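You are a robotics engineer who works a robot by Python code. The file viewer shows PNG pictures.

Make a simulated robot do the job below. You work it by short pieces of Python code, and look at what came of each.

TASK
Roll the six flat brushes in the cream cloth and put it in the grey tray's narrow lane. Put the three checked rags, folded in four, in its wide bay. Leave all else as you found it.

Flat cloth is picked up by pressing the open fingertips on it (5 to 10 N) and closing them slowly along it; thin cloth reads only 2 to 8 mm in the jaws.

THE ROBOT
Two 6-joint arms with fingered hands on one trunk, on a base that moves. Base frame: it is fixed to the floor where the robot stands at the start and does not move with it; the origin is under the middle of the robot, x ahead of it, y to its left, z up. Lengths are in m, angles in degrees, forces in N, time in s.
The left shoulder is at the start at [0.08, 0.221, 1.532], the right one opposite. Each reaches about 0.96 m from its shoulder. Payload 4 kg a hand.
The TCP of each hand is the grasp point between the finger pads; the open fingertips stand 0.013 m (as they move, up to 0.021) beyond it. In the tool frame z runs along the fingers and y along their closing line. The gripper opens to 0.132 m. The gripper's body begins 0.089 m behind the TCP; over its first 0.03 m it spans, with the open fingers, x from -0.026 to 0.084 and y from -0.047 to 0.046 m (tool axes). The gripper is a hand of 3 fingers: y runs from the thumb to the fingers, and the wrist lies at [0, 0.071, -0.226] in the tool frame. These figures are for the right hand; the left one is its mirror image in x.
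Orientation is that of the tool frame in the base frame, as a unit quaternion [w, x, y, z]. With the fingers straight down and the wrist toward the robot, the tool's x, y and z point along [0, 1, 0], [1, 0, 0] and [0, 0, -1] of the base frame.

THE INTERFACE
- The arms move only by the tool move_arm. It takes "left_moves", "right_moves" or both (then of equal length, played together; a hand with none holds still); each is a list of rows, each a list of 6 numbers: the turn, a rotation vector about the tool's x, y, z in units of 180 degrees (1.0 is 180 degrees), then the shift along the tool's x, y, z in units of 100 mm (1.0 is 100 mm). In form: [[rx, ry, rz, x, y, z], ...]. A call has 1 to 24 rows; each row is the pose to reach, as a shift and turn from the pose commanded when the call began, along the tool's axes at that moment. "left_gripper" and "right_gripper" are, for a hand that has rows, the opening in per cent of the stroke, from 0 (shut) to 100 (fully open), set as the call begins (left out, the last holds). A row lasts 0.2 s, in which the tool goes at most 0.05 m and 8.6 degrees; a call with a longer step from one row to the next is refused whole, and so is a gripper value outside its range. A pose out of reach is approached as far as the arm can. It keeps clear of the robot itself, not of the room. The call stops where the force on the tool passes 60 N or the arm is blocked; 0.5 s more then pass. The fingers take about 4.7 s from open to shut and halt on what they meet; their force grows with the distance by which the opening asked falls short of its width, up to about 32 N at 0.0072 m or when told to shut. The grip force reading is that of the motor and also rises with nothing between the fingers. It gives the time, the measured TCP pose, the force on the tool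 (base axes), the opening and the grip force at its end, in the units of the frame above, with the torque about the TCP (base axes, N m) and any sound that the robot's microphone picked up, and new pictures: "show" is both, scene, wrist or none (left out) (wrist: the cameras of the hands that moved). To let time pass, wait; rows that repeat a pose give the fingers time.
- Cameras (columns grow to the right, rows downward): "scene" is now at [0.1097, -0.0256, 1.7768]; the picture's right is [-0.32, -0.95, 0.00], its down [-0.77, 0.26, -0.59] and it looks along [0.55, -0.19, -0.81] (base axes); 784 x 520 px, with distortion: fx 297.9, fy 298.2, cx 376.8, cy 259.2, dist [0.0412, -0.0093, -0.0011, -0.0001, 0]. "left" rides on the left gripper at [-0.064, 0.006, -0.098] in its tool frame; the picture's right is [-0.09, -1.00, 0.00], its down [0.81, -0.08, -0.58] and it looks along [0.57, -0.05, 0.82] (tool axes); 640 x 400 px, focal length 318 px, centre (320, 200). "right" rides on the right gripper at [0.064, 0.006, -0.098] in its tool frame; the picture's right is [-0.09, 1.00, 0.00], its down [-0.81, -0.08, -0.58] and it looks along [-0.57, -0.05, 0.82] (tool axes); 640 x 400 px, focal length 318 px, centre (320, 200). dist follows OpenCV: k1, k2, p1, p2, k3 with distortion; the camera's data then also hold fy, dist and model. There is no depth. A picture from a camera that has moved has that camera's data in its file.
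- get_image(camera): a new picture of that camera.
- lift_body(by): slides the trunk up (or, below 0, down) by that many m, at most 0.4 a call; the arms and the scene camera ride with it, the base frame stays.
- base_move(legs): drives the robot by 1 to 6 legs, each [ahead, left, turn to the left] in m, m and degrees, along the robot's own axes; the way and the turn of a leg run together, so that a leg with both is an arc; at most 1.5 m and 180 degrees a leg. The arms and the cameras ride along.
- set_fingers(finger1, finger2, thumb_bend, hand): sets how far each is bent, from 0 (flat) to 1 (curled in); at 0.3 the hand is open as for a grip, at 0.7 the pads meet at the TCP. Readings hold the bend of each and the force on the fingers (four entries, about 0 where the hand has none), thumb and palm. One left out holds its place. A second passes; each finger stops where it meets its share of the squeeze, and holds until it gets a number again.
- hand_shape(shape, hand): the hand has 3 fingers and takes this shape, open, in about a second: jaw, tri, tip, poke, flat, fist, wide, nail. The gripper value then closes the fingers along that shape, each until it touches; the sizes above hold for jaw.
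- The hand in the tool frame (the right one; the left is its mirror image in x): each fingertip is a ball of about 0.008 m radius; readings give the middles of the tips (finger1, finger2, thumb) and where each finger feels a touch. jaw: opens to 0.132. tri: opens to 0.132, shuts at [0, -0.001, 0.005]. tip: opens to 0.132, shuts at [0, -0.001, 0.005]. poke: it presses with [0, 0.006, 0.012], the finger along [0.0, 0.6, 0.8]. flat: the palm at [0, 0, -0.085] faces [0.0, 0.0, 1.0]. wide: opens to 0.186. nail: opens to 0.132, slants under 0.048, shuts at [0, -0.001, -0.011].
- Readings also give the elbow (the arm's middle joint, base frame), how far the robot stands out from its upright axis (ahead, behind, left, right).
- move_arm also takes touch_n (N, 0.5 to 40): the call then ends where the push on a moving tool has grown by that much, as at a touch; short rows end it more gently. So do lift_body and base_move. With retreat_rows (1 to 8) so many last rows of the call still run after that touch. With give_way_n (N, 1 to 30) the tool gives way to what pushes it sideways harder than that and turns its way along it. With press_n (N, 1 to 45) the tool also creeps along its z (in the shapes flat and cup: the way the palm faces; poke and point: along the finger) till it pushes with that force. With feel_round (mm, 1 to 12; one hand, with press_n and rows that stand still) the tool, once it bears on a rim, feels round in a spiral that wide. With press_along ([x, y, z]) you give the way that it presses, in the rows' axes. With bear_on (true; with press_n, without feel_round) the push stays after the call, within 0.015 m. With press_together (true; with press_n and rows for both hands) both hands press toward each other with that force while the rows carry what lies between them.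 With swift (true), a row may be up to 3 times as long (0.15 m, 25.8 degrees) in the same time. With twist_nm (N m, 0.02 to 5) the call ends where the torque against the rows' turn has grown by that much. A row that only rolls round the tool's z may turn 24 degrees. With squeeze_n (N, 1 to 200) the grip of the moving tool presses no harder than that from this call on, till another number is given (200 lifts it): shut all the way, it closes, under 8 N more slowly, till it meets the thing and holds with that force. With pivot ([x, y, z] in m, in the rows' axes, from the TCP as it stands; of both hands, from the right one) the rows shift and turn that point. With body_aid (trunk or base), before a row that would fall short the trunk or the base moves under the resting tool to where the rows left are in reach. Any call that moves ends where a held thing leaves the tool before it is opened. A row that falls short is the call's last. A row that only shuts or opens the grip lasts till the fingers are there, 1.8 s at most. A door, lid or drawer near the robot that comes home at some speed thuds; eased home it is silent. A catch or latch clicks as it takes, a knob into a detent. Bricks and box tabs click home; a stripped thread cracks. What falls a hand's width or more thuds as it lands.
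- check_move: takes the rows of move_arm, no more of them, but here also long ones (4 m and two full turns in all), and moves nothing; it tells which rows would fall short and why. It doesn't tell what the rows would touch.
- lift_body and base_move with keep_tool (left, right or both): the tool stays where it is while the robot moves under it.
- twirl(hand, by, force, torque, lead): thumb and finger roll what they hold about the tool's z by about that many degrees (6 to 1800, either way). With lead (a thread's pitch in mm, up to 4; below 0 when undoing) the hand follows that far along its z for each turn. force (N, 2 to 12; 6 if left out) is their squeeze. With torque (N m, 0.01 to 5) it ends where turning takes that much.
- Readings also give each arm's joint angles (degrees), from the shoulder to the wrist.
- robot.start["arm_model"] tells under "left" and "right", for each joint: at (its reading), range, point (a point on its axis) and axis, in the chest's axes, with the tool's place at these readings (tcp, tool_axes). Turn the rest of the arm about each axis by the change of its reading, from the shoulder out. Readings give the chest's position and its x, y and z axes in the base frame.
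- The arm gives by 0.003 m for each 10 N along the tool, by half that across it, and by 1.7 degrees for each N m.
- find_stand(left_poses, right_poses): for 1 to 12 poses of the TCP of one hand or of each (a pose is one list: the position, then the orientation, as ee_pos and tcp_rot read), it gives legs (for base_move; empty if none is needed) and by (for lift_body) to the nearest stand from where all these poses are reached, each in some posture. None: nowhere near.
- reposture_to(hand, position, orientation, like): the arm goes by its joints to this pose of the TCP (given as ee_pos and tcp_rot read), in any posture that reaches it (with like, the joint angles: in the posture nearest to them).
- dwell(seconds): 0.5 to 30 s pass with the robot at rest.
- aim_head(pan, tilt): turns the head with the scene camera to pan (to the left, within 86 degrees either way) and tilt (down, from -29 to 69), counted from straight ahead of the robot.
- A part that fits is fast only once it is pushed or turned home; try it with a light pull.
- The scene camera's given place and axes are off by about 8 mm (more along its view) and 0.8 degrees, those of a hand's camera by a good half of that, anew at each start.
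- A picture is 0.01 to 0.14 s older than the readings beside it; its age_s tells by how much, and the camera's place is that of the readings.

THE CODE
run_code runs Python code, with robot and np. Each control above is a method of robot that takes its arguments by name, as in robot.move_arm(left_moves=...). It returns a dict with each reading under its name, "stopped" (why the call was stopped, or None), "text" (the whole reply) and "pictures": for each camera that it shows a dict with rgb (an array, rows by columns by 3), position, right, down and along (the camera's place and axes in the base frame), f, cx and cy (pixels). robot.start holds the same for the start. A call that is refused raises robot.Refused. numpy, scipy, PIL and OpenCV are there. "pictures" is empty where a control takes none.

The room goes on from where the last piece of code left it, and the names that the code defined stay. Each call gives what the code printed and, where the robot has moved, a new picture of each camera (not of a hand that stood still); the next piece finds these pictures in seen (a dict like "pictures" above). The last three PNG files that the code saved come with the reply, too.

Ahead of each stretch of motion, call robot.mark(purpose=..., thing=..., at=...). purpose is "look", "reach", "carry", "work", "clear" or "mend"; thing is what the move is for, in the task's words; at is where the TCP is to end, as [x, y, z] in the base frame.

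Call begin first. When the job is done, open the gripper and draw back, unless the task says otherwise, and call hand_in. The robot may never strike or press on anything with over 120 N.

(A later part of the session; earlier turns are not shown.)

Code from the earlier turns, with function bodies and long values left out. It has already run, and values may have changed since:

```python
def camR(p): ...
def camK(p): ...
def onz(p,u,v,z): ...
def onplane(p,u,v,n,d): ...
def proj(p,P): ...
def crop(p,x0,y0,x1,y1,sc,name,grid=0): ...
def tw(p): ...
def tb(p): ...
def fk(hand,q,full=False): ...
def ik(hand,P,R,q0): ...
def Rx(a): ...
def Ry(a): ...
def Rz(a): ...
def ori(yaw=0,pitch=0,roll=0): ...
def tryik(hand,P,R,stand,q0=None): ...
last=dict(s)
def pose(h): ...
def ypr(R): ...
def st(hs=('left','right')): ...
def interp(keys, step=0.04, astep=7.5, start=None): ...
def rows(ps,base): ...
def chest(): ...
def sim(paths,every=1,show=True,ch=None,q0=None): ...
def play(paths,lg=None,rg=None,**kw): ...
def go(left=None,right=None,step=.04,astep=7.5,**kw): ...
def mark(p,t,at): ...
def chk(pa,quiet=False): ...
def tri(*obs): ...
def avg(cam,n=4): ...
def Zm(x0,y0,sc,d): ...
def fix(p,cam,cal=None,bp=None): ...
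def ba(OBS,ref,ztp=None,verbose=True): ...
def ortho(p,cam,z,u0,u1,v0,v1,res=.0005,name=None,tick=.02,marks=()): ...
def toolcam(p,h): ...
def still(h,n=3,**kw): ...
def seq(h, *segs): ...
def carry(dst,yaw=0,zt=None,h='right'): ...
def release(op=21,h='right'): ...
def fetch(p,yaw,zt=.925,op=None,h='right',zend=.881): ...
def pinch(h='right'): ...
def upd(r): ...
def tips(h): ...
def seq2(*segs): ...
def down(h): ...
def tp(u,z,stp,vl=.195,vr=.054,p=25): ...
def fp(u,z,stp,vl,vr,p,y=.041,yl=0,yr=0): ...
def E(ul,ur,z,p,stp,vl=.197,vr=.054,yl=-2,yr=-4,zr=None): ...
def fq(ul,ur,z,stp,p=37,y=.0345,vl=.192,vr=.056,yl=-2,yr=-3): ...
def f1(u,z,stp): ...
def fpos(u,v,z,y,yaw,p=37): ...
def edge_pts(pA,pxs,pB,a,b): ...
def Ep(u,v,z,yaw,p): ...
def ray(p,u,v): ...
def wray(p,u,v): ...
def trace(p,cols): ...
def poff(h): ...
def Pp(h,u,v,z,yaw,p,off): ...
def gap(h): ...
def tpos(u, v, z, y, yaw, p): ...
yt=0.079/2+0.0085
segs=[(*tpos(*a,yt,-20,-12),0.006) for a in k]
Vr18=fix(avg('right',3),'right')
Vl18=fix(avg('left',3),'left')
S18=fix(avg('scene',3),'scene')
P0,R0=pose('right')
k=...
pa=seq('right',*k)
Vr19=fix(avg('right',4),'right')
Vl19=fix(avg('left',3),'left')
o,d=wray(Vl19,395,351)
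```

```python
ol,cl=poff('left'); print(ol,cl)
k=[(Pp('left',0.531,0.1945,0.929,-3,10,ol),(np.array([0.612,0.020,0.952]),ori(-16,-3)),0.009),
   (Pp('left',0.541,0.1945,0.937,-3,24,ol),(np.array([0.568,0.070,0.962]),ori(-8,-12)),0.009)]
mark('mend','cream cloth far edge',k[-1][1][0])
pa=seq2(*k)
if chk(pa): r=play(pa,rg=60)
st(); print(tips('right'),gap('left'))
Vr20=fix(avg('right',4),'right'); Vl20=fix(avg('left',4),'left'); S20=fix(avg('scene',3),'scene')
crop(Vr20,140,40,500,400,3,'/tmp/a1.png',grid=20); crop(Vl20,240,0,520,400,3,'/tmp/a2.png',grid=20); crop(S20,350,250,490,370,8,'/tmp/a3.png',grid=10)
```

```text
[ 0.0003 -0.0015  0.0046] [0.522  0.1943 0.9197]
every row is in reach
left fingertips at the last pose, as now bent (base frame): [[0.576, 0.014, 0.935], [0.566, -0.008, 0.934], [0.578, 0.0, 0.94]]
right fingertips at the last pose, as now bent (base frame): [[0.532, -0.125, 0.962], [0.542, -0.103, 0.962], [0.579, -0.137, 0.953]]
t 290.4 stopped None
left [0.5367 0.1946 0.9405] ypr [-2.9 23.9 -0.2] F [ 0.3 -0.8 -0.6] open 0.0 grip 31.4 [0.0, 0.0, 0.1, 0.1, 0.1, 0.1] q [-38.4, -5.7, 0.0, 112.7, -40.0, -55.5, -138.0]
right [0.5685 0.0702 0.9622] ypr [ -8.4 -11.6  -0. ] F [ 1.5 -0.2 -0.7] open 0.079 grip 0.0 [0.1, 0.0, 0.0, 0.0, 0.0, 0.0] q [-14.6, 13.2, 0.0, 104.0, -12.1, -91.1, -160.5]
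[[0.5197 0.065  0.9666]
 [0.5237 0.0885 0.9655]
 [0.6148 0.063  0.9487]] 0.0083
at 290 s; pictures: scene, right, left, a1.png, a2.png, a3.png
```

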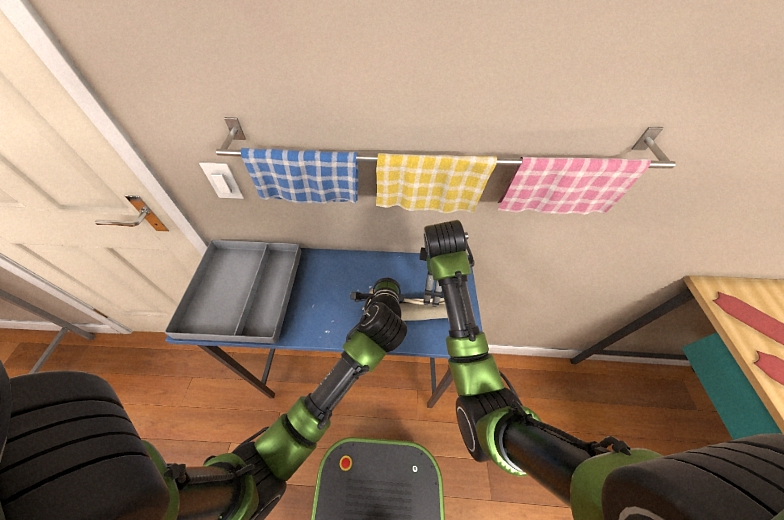

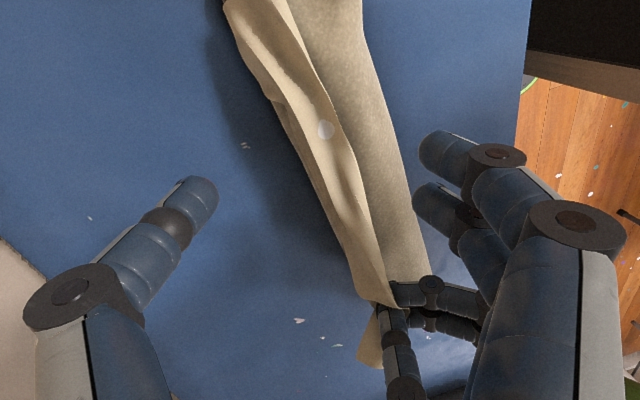

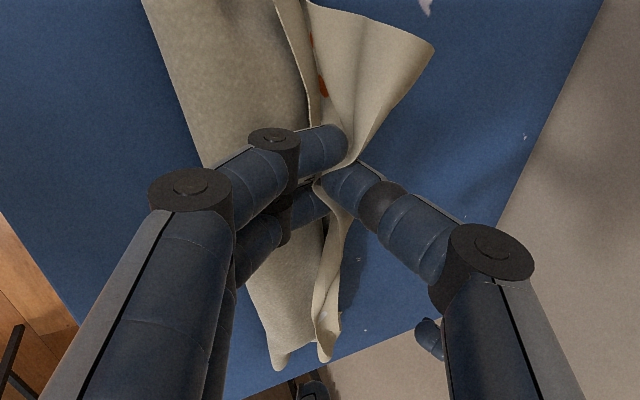

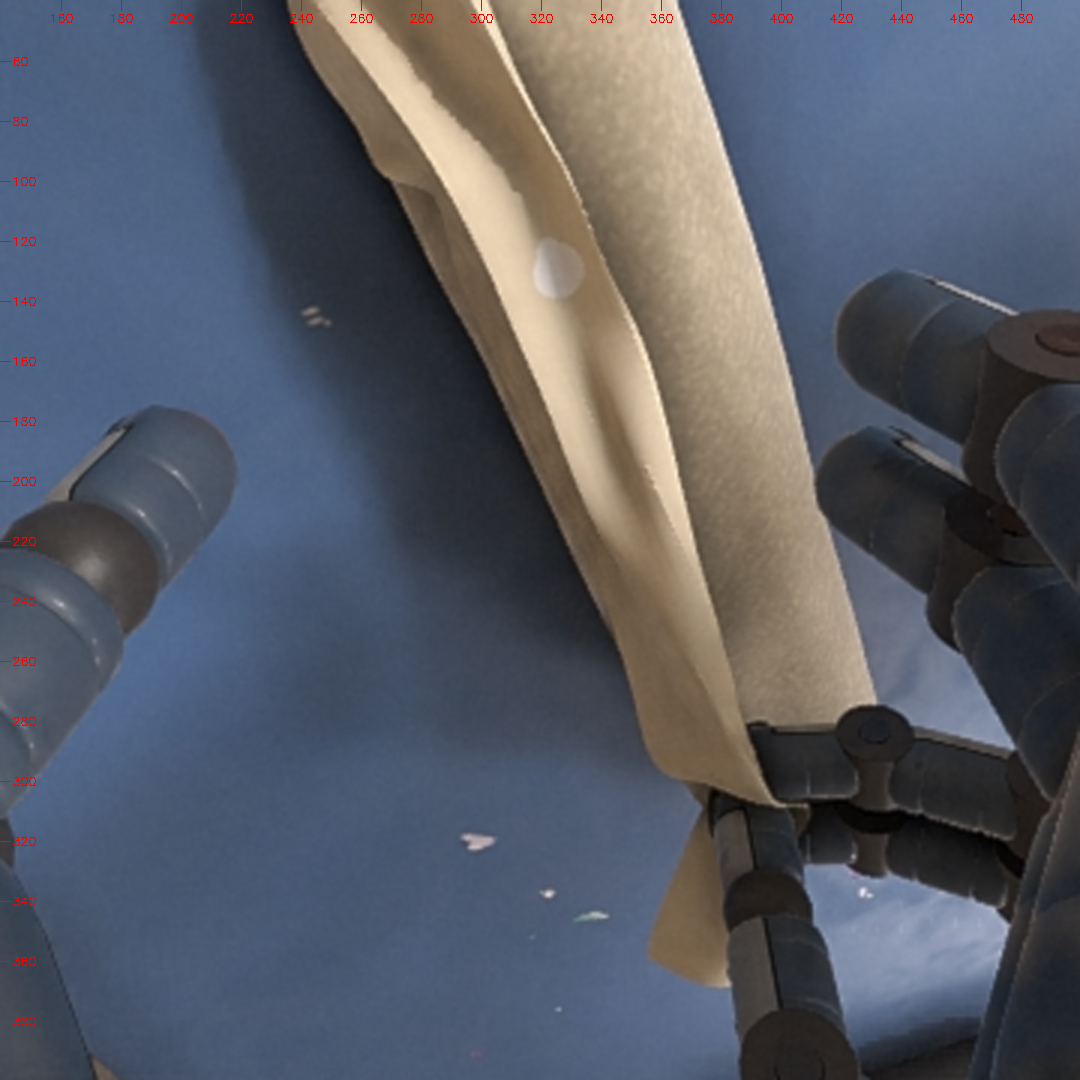

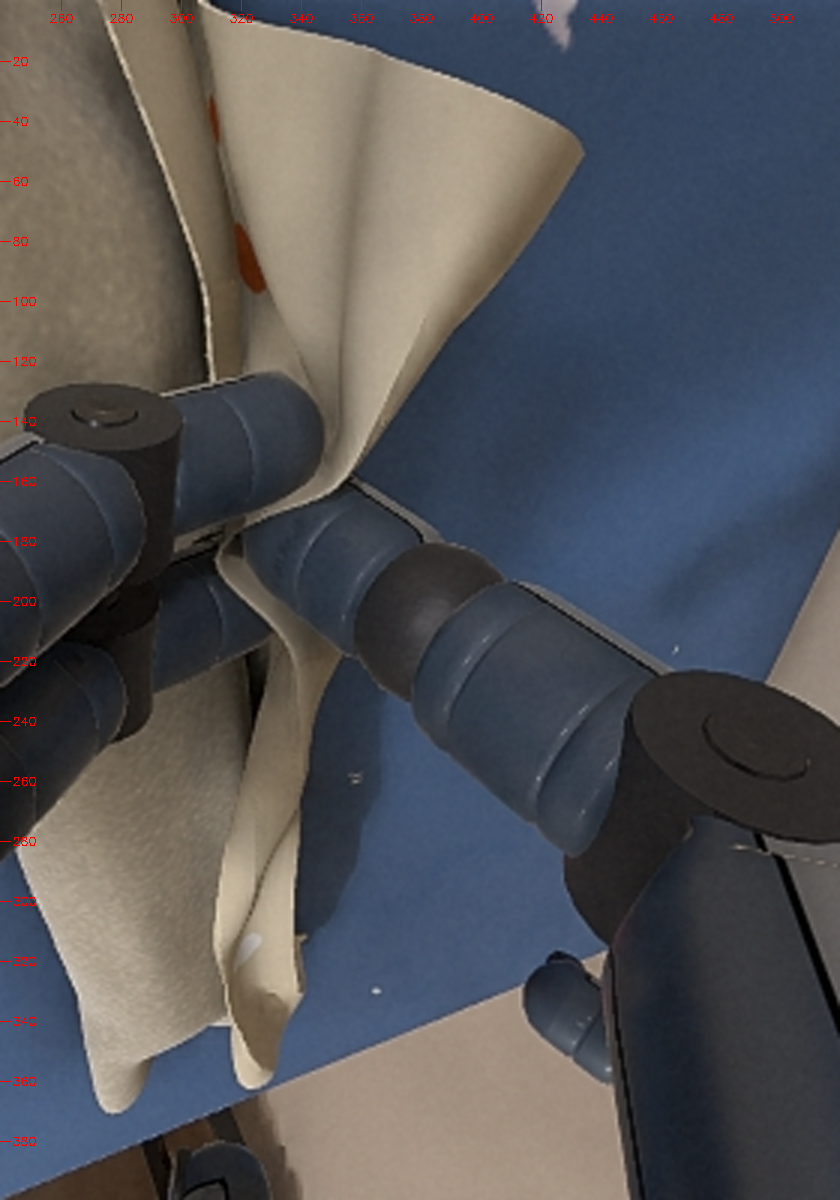

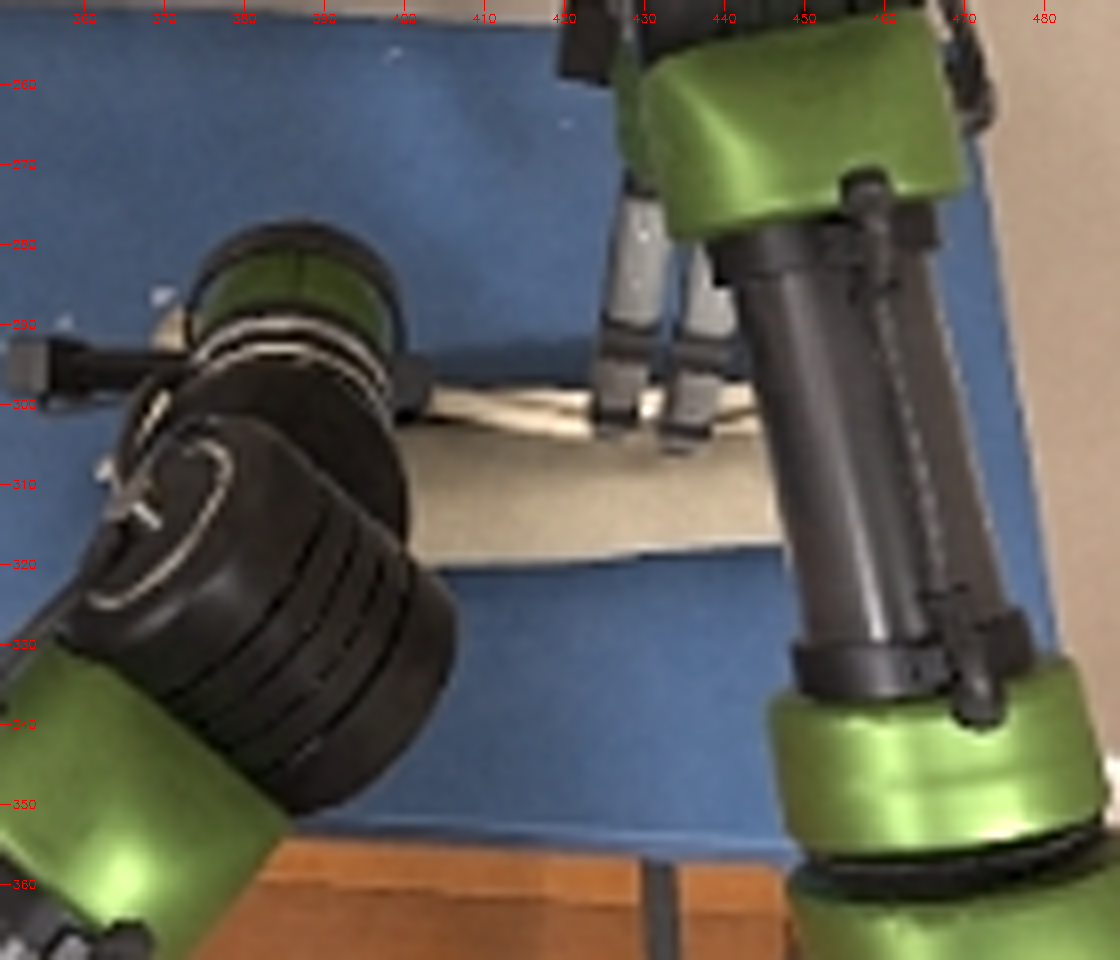

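```python
k=[(0.604,0.058,0.915,0.015),(0.592,0.058,0.8900,0.012),(0.572,0.058,0.8897,0.005)]
segs=[(*tpos(a,b,c,yt,-8,-12),s) for a,b,c,s in k]
mark('mend','cream cloth far edge',segs[-1][0])
pa=seq('right',*segs)
if chk(pa,True): r=play(pa)
st(); print(tips('right'))
Vr21=fix(avg('right',4),'right'); Vl21=fix(avg('left',4),'left')
crop(Vr21,100,40,460,400,3,'/tmp/a1.png',grid=20); crop(Vl21,240,200,440,400,5,'/tmp/a2.png',grid=20)
```

```text
t 293.0 stopped None
left [0.5369 0.1945 0.9405] ypr [-2.9 23.9 -0.2] F [ 0.2 -0.2 -1.1] open 0.0 grip 31.5 [0.1, 0.0, 0.0, 0.0, 0.0, 0.0] q [-38.4, -5.7, 0.0, 112.7, -40.0, -55.5, -138.0]
right [0.5264 0.065  0.9044] ypr [ -7.8 -12.    0.5] F [ 2.7 -0.1  1.7] open 0.079 grip 0.1 [0.0, 0.0, 0.1, 0.0, 1.9, 0.1] q [-15.1, 4.7, 0.0, 104.9, -11.6, -84.0, -158.8]
[[0.4777 0.0594 0.9091]
 [0.4814 0.083  0.9082]
 [0.5726 0.0584 0.8905]]
at 293 s; pictures: scene, right, a1.png, a2.png
```

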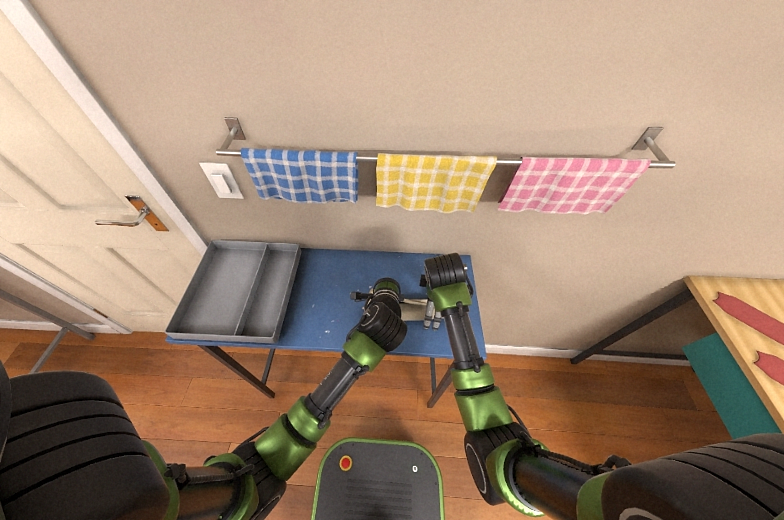

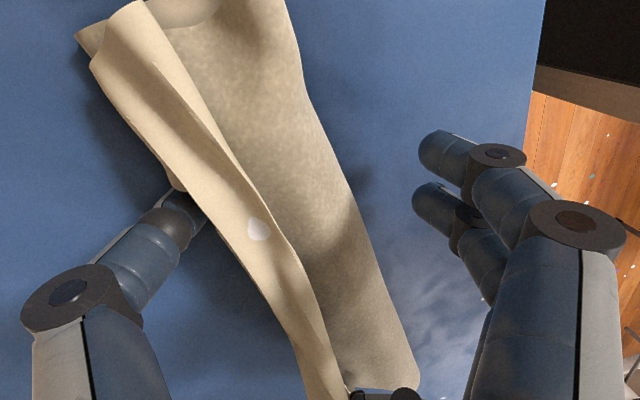

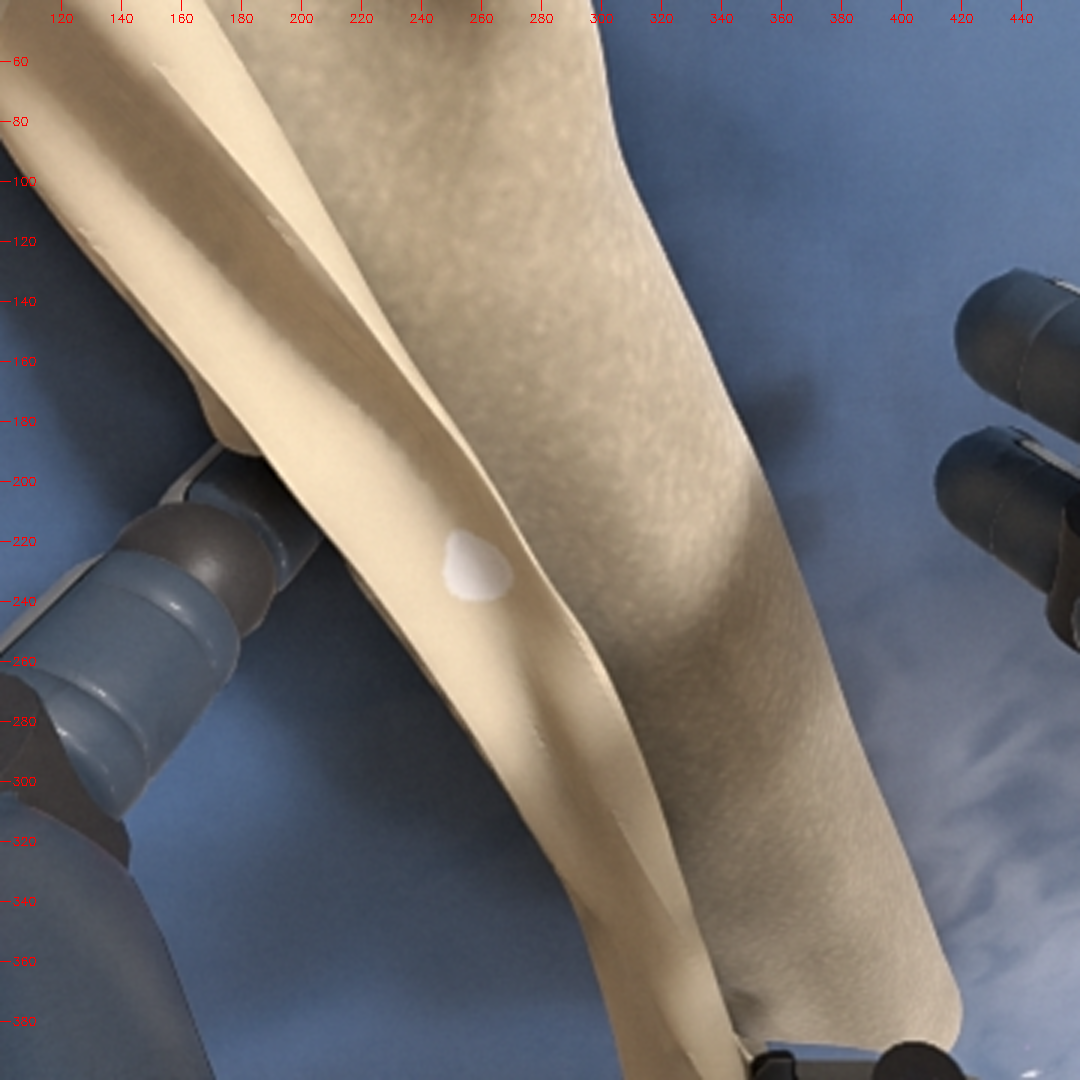

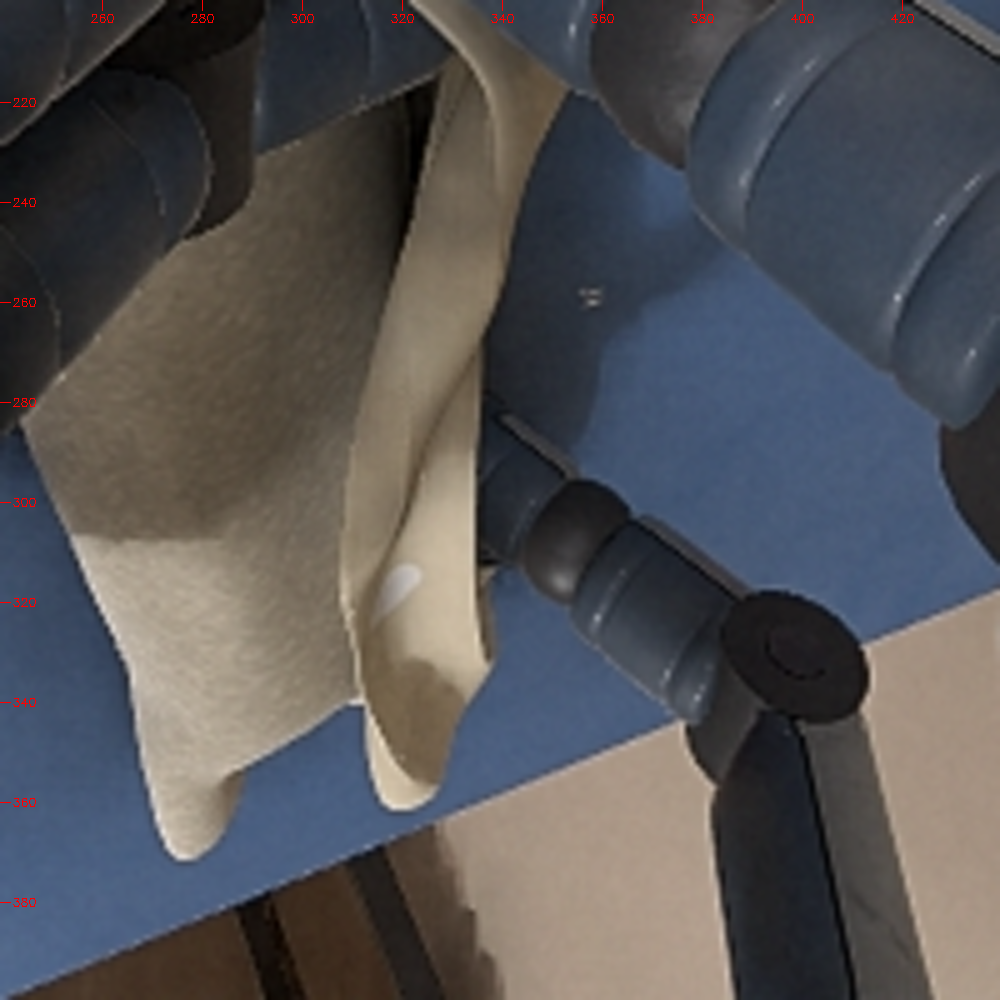

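```python
k=[(0.570,0.058,0.900,0.005),(0.566,0.058,0.912,0.005),(0.561,0.058,0.926,0.005)]
segs=[(*tpos(a,b,c,yt,-8,-12),s) for a,b,c,s in k]
pa=seq('right',*segs)
if chk(pa,True): r=play(pa)
st(); print(tips('right'))
Vr22=fix(avg('right',4),'right'); Vl22=fix(avg('left',4),'left')
crop(Vr22,100,40,460,400,3,'/tmp/a1.png',grid=20); crop(Vl22,240,200,440,400,5,'/tmp/a2.png',grid=20)
```

```text
t 296.1 stopped None
left [0.537  0.1945 0.9405] ypr [-2.9 23.9 -0.2] F [ 0.  -0.4 -0.7] open 0.0 grip 32.4 [0.0, 0.0, 0.0, 0.0, 0.0, 0.0] q [-38.4, -5.7, 0.0, 112.7, -40.0, -55.5, -138.0]
right [0.5148 0.0645 0.9387] ypr [ -7.9 -12.1  -0.1] F [1.1 0.1 0. ] open 0.0797 grip 0.0 [0.0, 0.0, 0.0, 0.1, 0.0, 0.0] q [-15.8, 4.6, 0.0, 111.0, -12.4, -90.2, -159.6]
[[0.4661 0.059  0.9435]
 [0.4698 0.0826 0.9423]
 [0.561  0.0577 0.9248]]
at 296 s; pictures: scene, right, a1.png, a2.png
```

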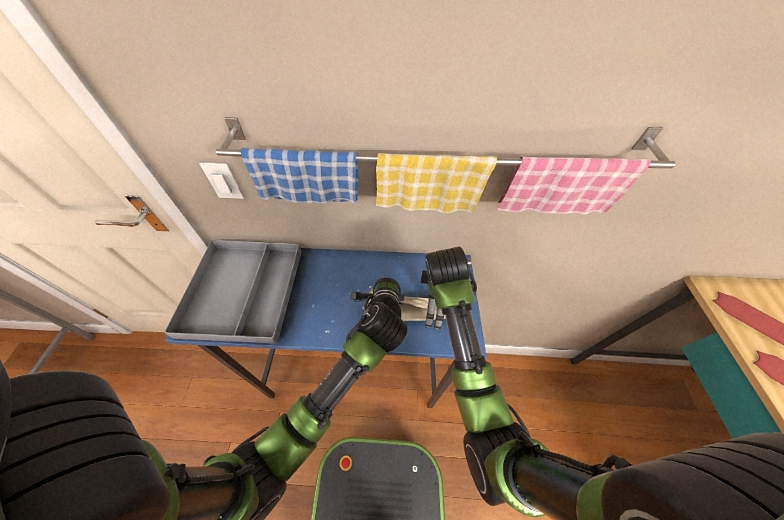

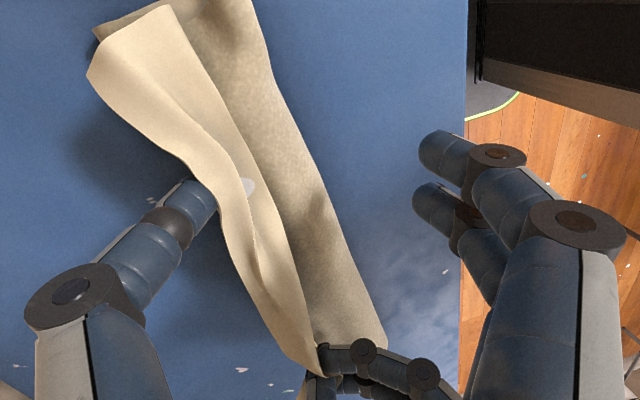

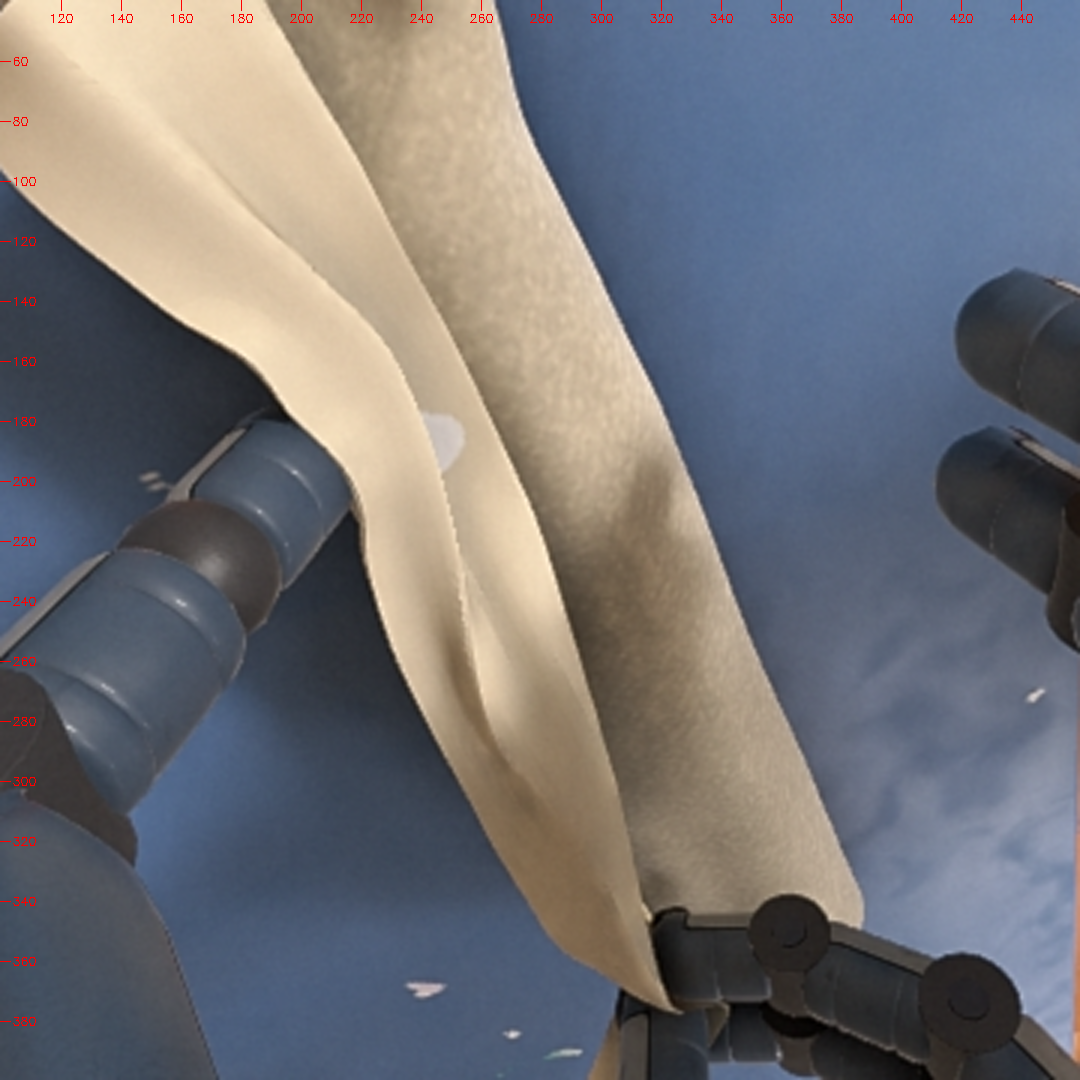

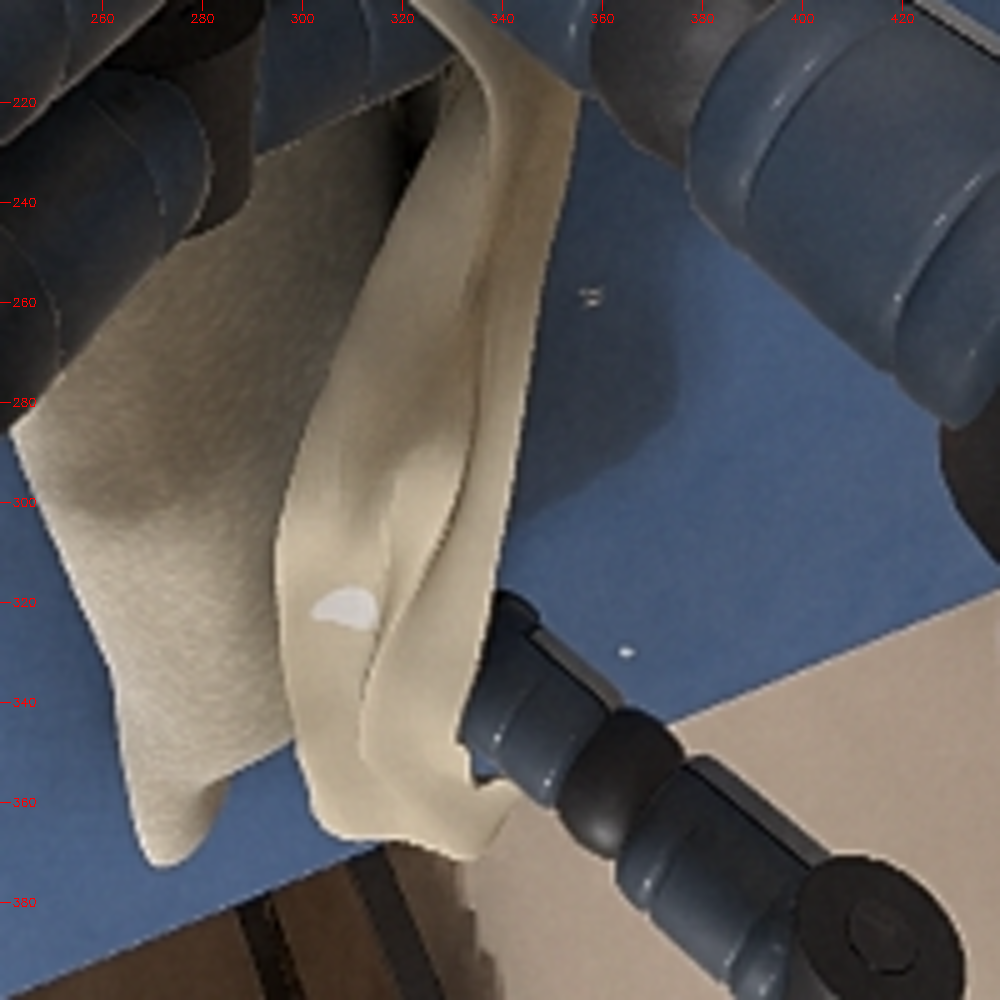

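```python
kr=[(0.547,0.057,0.9255),(0.532,0.056,0.923),(0.517,0.055,0.919)]
kl=[(0.535,0.934),(0.528,0.929),(0.521,0.924)]
segs=[(Pp('left',b[0],0.1945,b[1],-3,24,ol),tpos(*a,yt,-8,-12),0.006) for a,b in zip(kr,kl)]
mark('work','cream cloth far flap, stroke over the roll',segs[-1][1][0])
pa=seq2(*segs)
if chk(pa,True): r=play(pa)
st(); print(tips('right'),gap('left'))
Vr23=fix(avg('right',4),'right'); Vl23=fix(avg('left',4),'left')
crop(Vr23,40,40,400,400,3,'/tmp/a1.png',grid=20); crop(Vl23,220,0,500,400,3,'/tmp/a2.png',grid=20)
```

```text
t 298.3 stopped None
left [0.5181 0.1959 0.9279] ypr [-2.9 24.4  0.3] F [-0.1 -0.4 -0.3] open 0.0 grip 32.2 [0.0, 0.0, 0.0, 0.1, 0.0, 0.0] q [-40.6, -8.3, 0.0, 112.9, -43.3, -55.0, -134.3]
right [0.4716 0.0616 0.9337] ypr [ -7.9 -12.1  -0.1] F [ 1.7 -0.   0. ] open 0.0797 grip 0.1 [0.0, 0.1, 0.2, 0.1, 0.0, 0.0] q [-17.3, -1.8, 0.0, 117.4, -13.0, -90.4, -158.3]
[[0.4229 0.0561 0.9385]
 [0.4267 0.0796 0.9373]
 [0.5179 0.0548 0.9198]] 0.0082
at 298 s; pictures: scene, right, left, a1.png, a2.png
```

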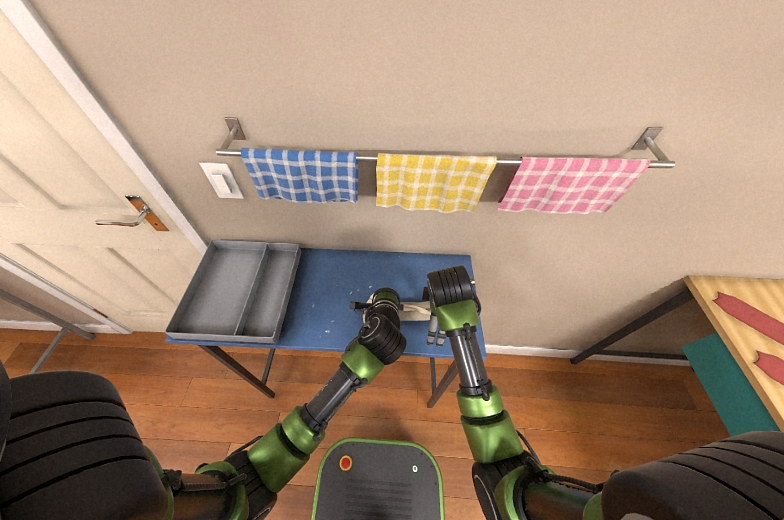

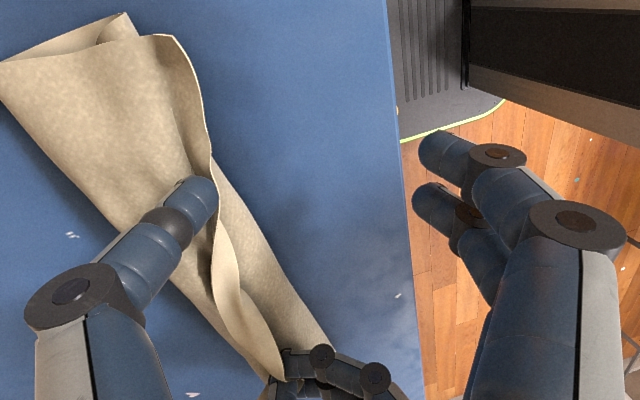

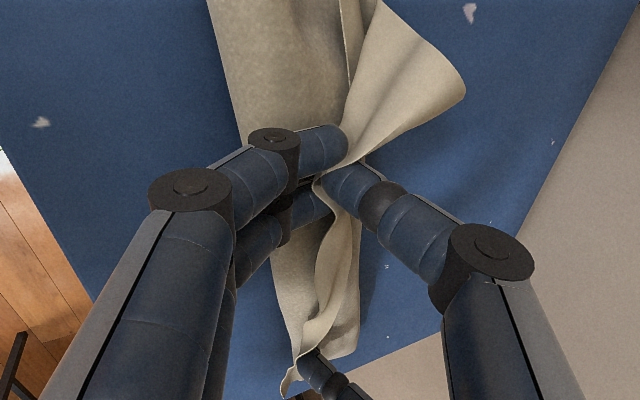

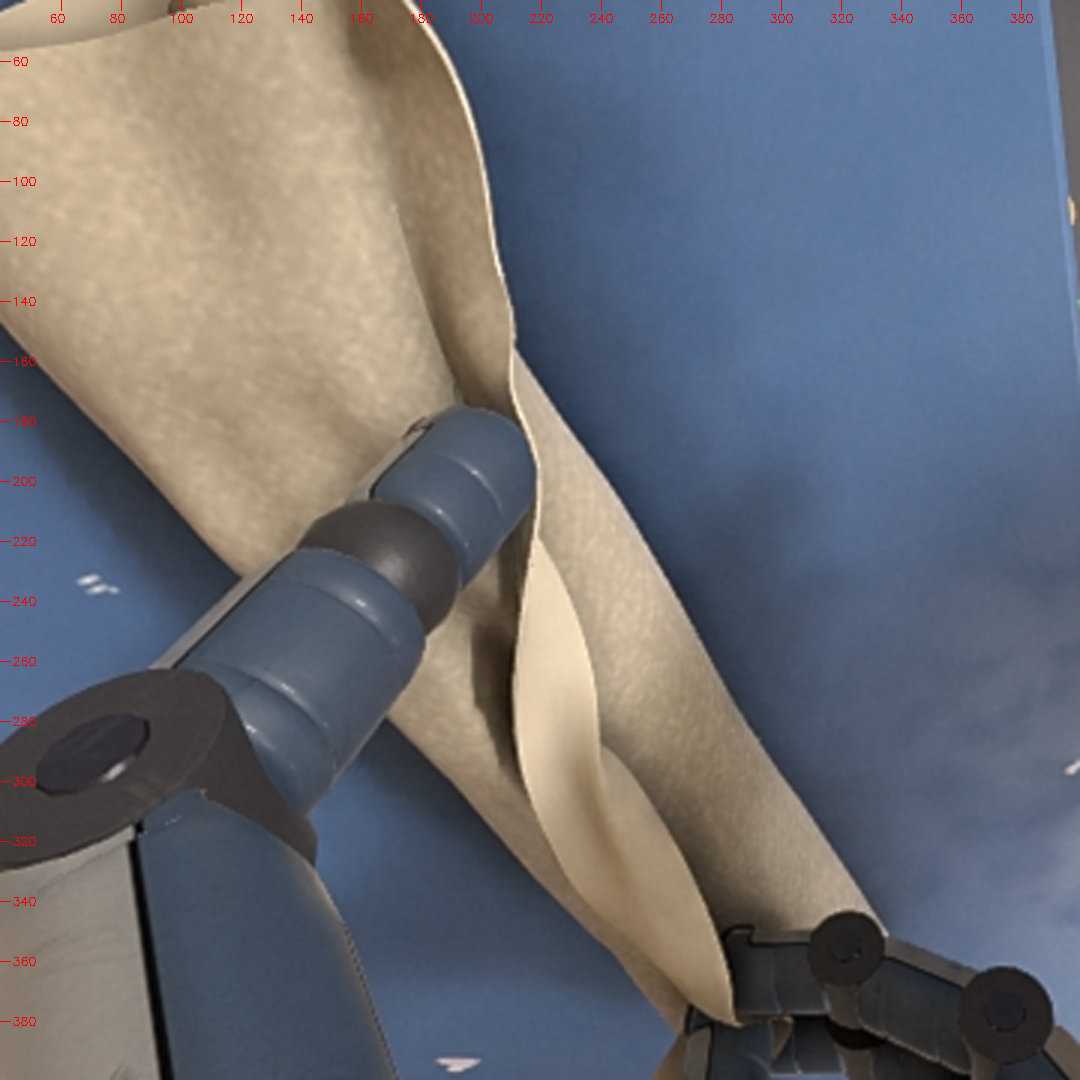

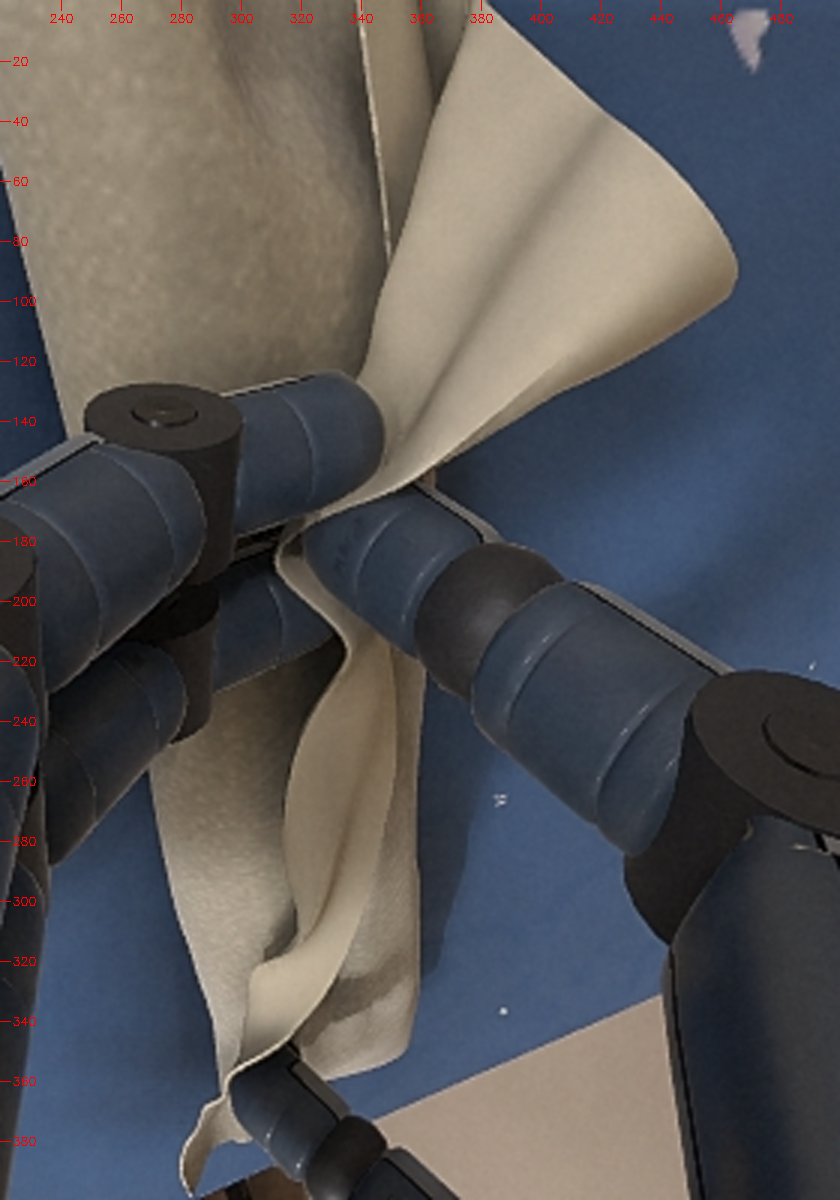

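```python
Pl,Rl=pose('left')
kr=[(0.511,0.055,0.916),(0.504,0.055,0.911),(0.4985,0.055,0.903),(0.4985,0.055,0.903)]
kl=[(Pl+np.array([0.0,0,0.003]),Rl),(Pl+np.array([0.002,0,0.008]),ori(-3,22)),(Pl+np.array([0.008,0.004,0.022]),ori(-2,12)),tpos(0.600,0.222,0.945,yt,4,-12)]
stp=[0.002,0.002,0.005,0.008]
segs=[(b,tpos(*a,yt,-8,-12),s) for a,b,s in zip(kr,kl,stp)]
mark('work','cream cloth far flap, left part',kl[-1][0])
pa=seq2(*segs); print(len(pa['left']))
if chk(pa,True): r=play(pa,lg=60)
st(); print(tips('right'),tips('left'))
Vr24=fix(avg('right',4),'right'); Vl24=fix(avg('left',4),'left'); S24=fix(avg('scene',3),'scene')
crop(Vr24,40,0,400,400,3,'/tmp/a1.png',grid=20); crop(Vl24,200,0,540,400,3,'/tmp/a2.png',grid=20); crop(S24,350,250,490,370,8,'/tmp/a3.png',grid=10)
```

```text
18
t 302.5 stopped None
left [0.5539 0.218  0.9589] ypr [  3.8 -12.3   0.1] F [-1.  -0.8 -0.4] open 0.0794 grip 0.1 [0.1, 0.1, 0.0, 0.0, 0.0, 0.1] q [-25.2, 15.5, 0.0, 100.4, -13.7, -91.2, -154.7]
right [0.4529 0.0616 0.9166] ypr [ -7.9 -12.1  -0.1] F [ 1.7 -0.  -0.3] open 0.0797 grip 0.1 [0.1, 0.0, 0.0, 0.1, 0.1, 0.0] q [-18.3, -5.3, 0.0, 118.2, -13.5, -88.0, -156.8]
[[0.4041 0.056  0.9214]
 [0.4079 0.0796 0.9202]
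 [0.4991 0.0547 0.9027]] [[0.5062 0.228  0.9628]
 [0.5073 0.2019 0.9643]
 [0.6014 0.2219 0.9448]]
at 303 s; pictures: scene, right, left, a1.png, a2.png, a3.png
```

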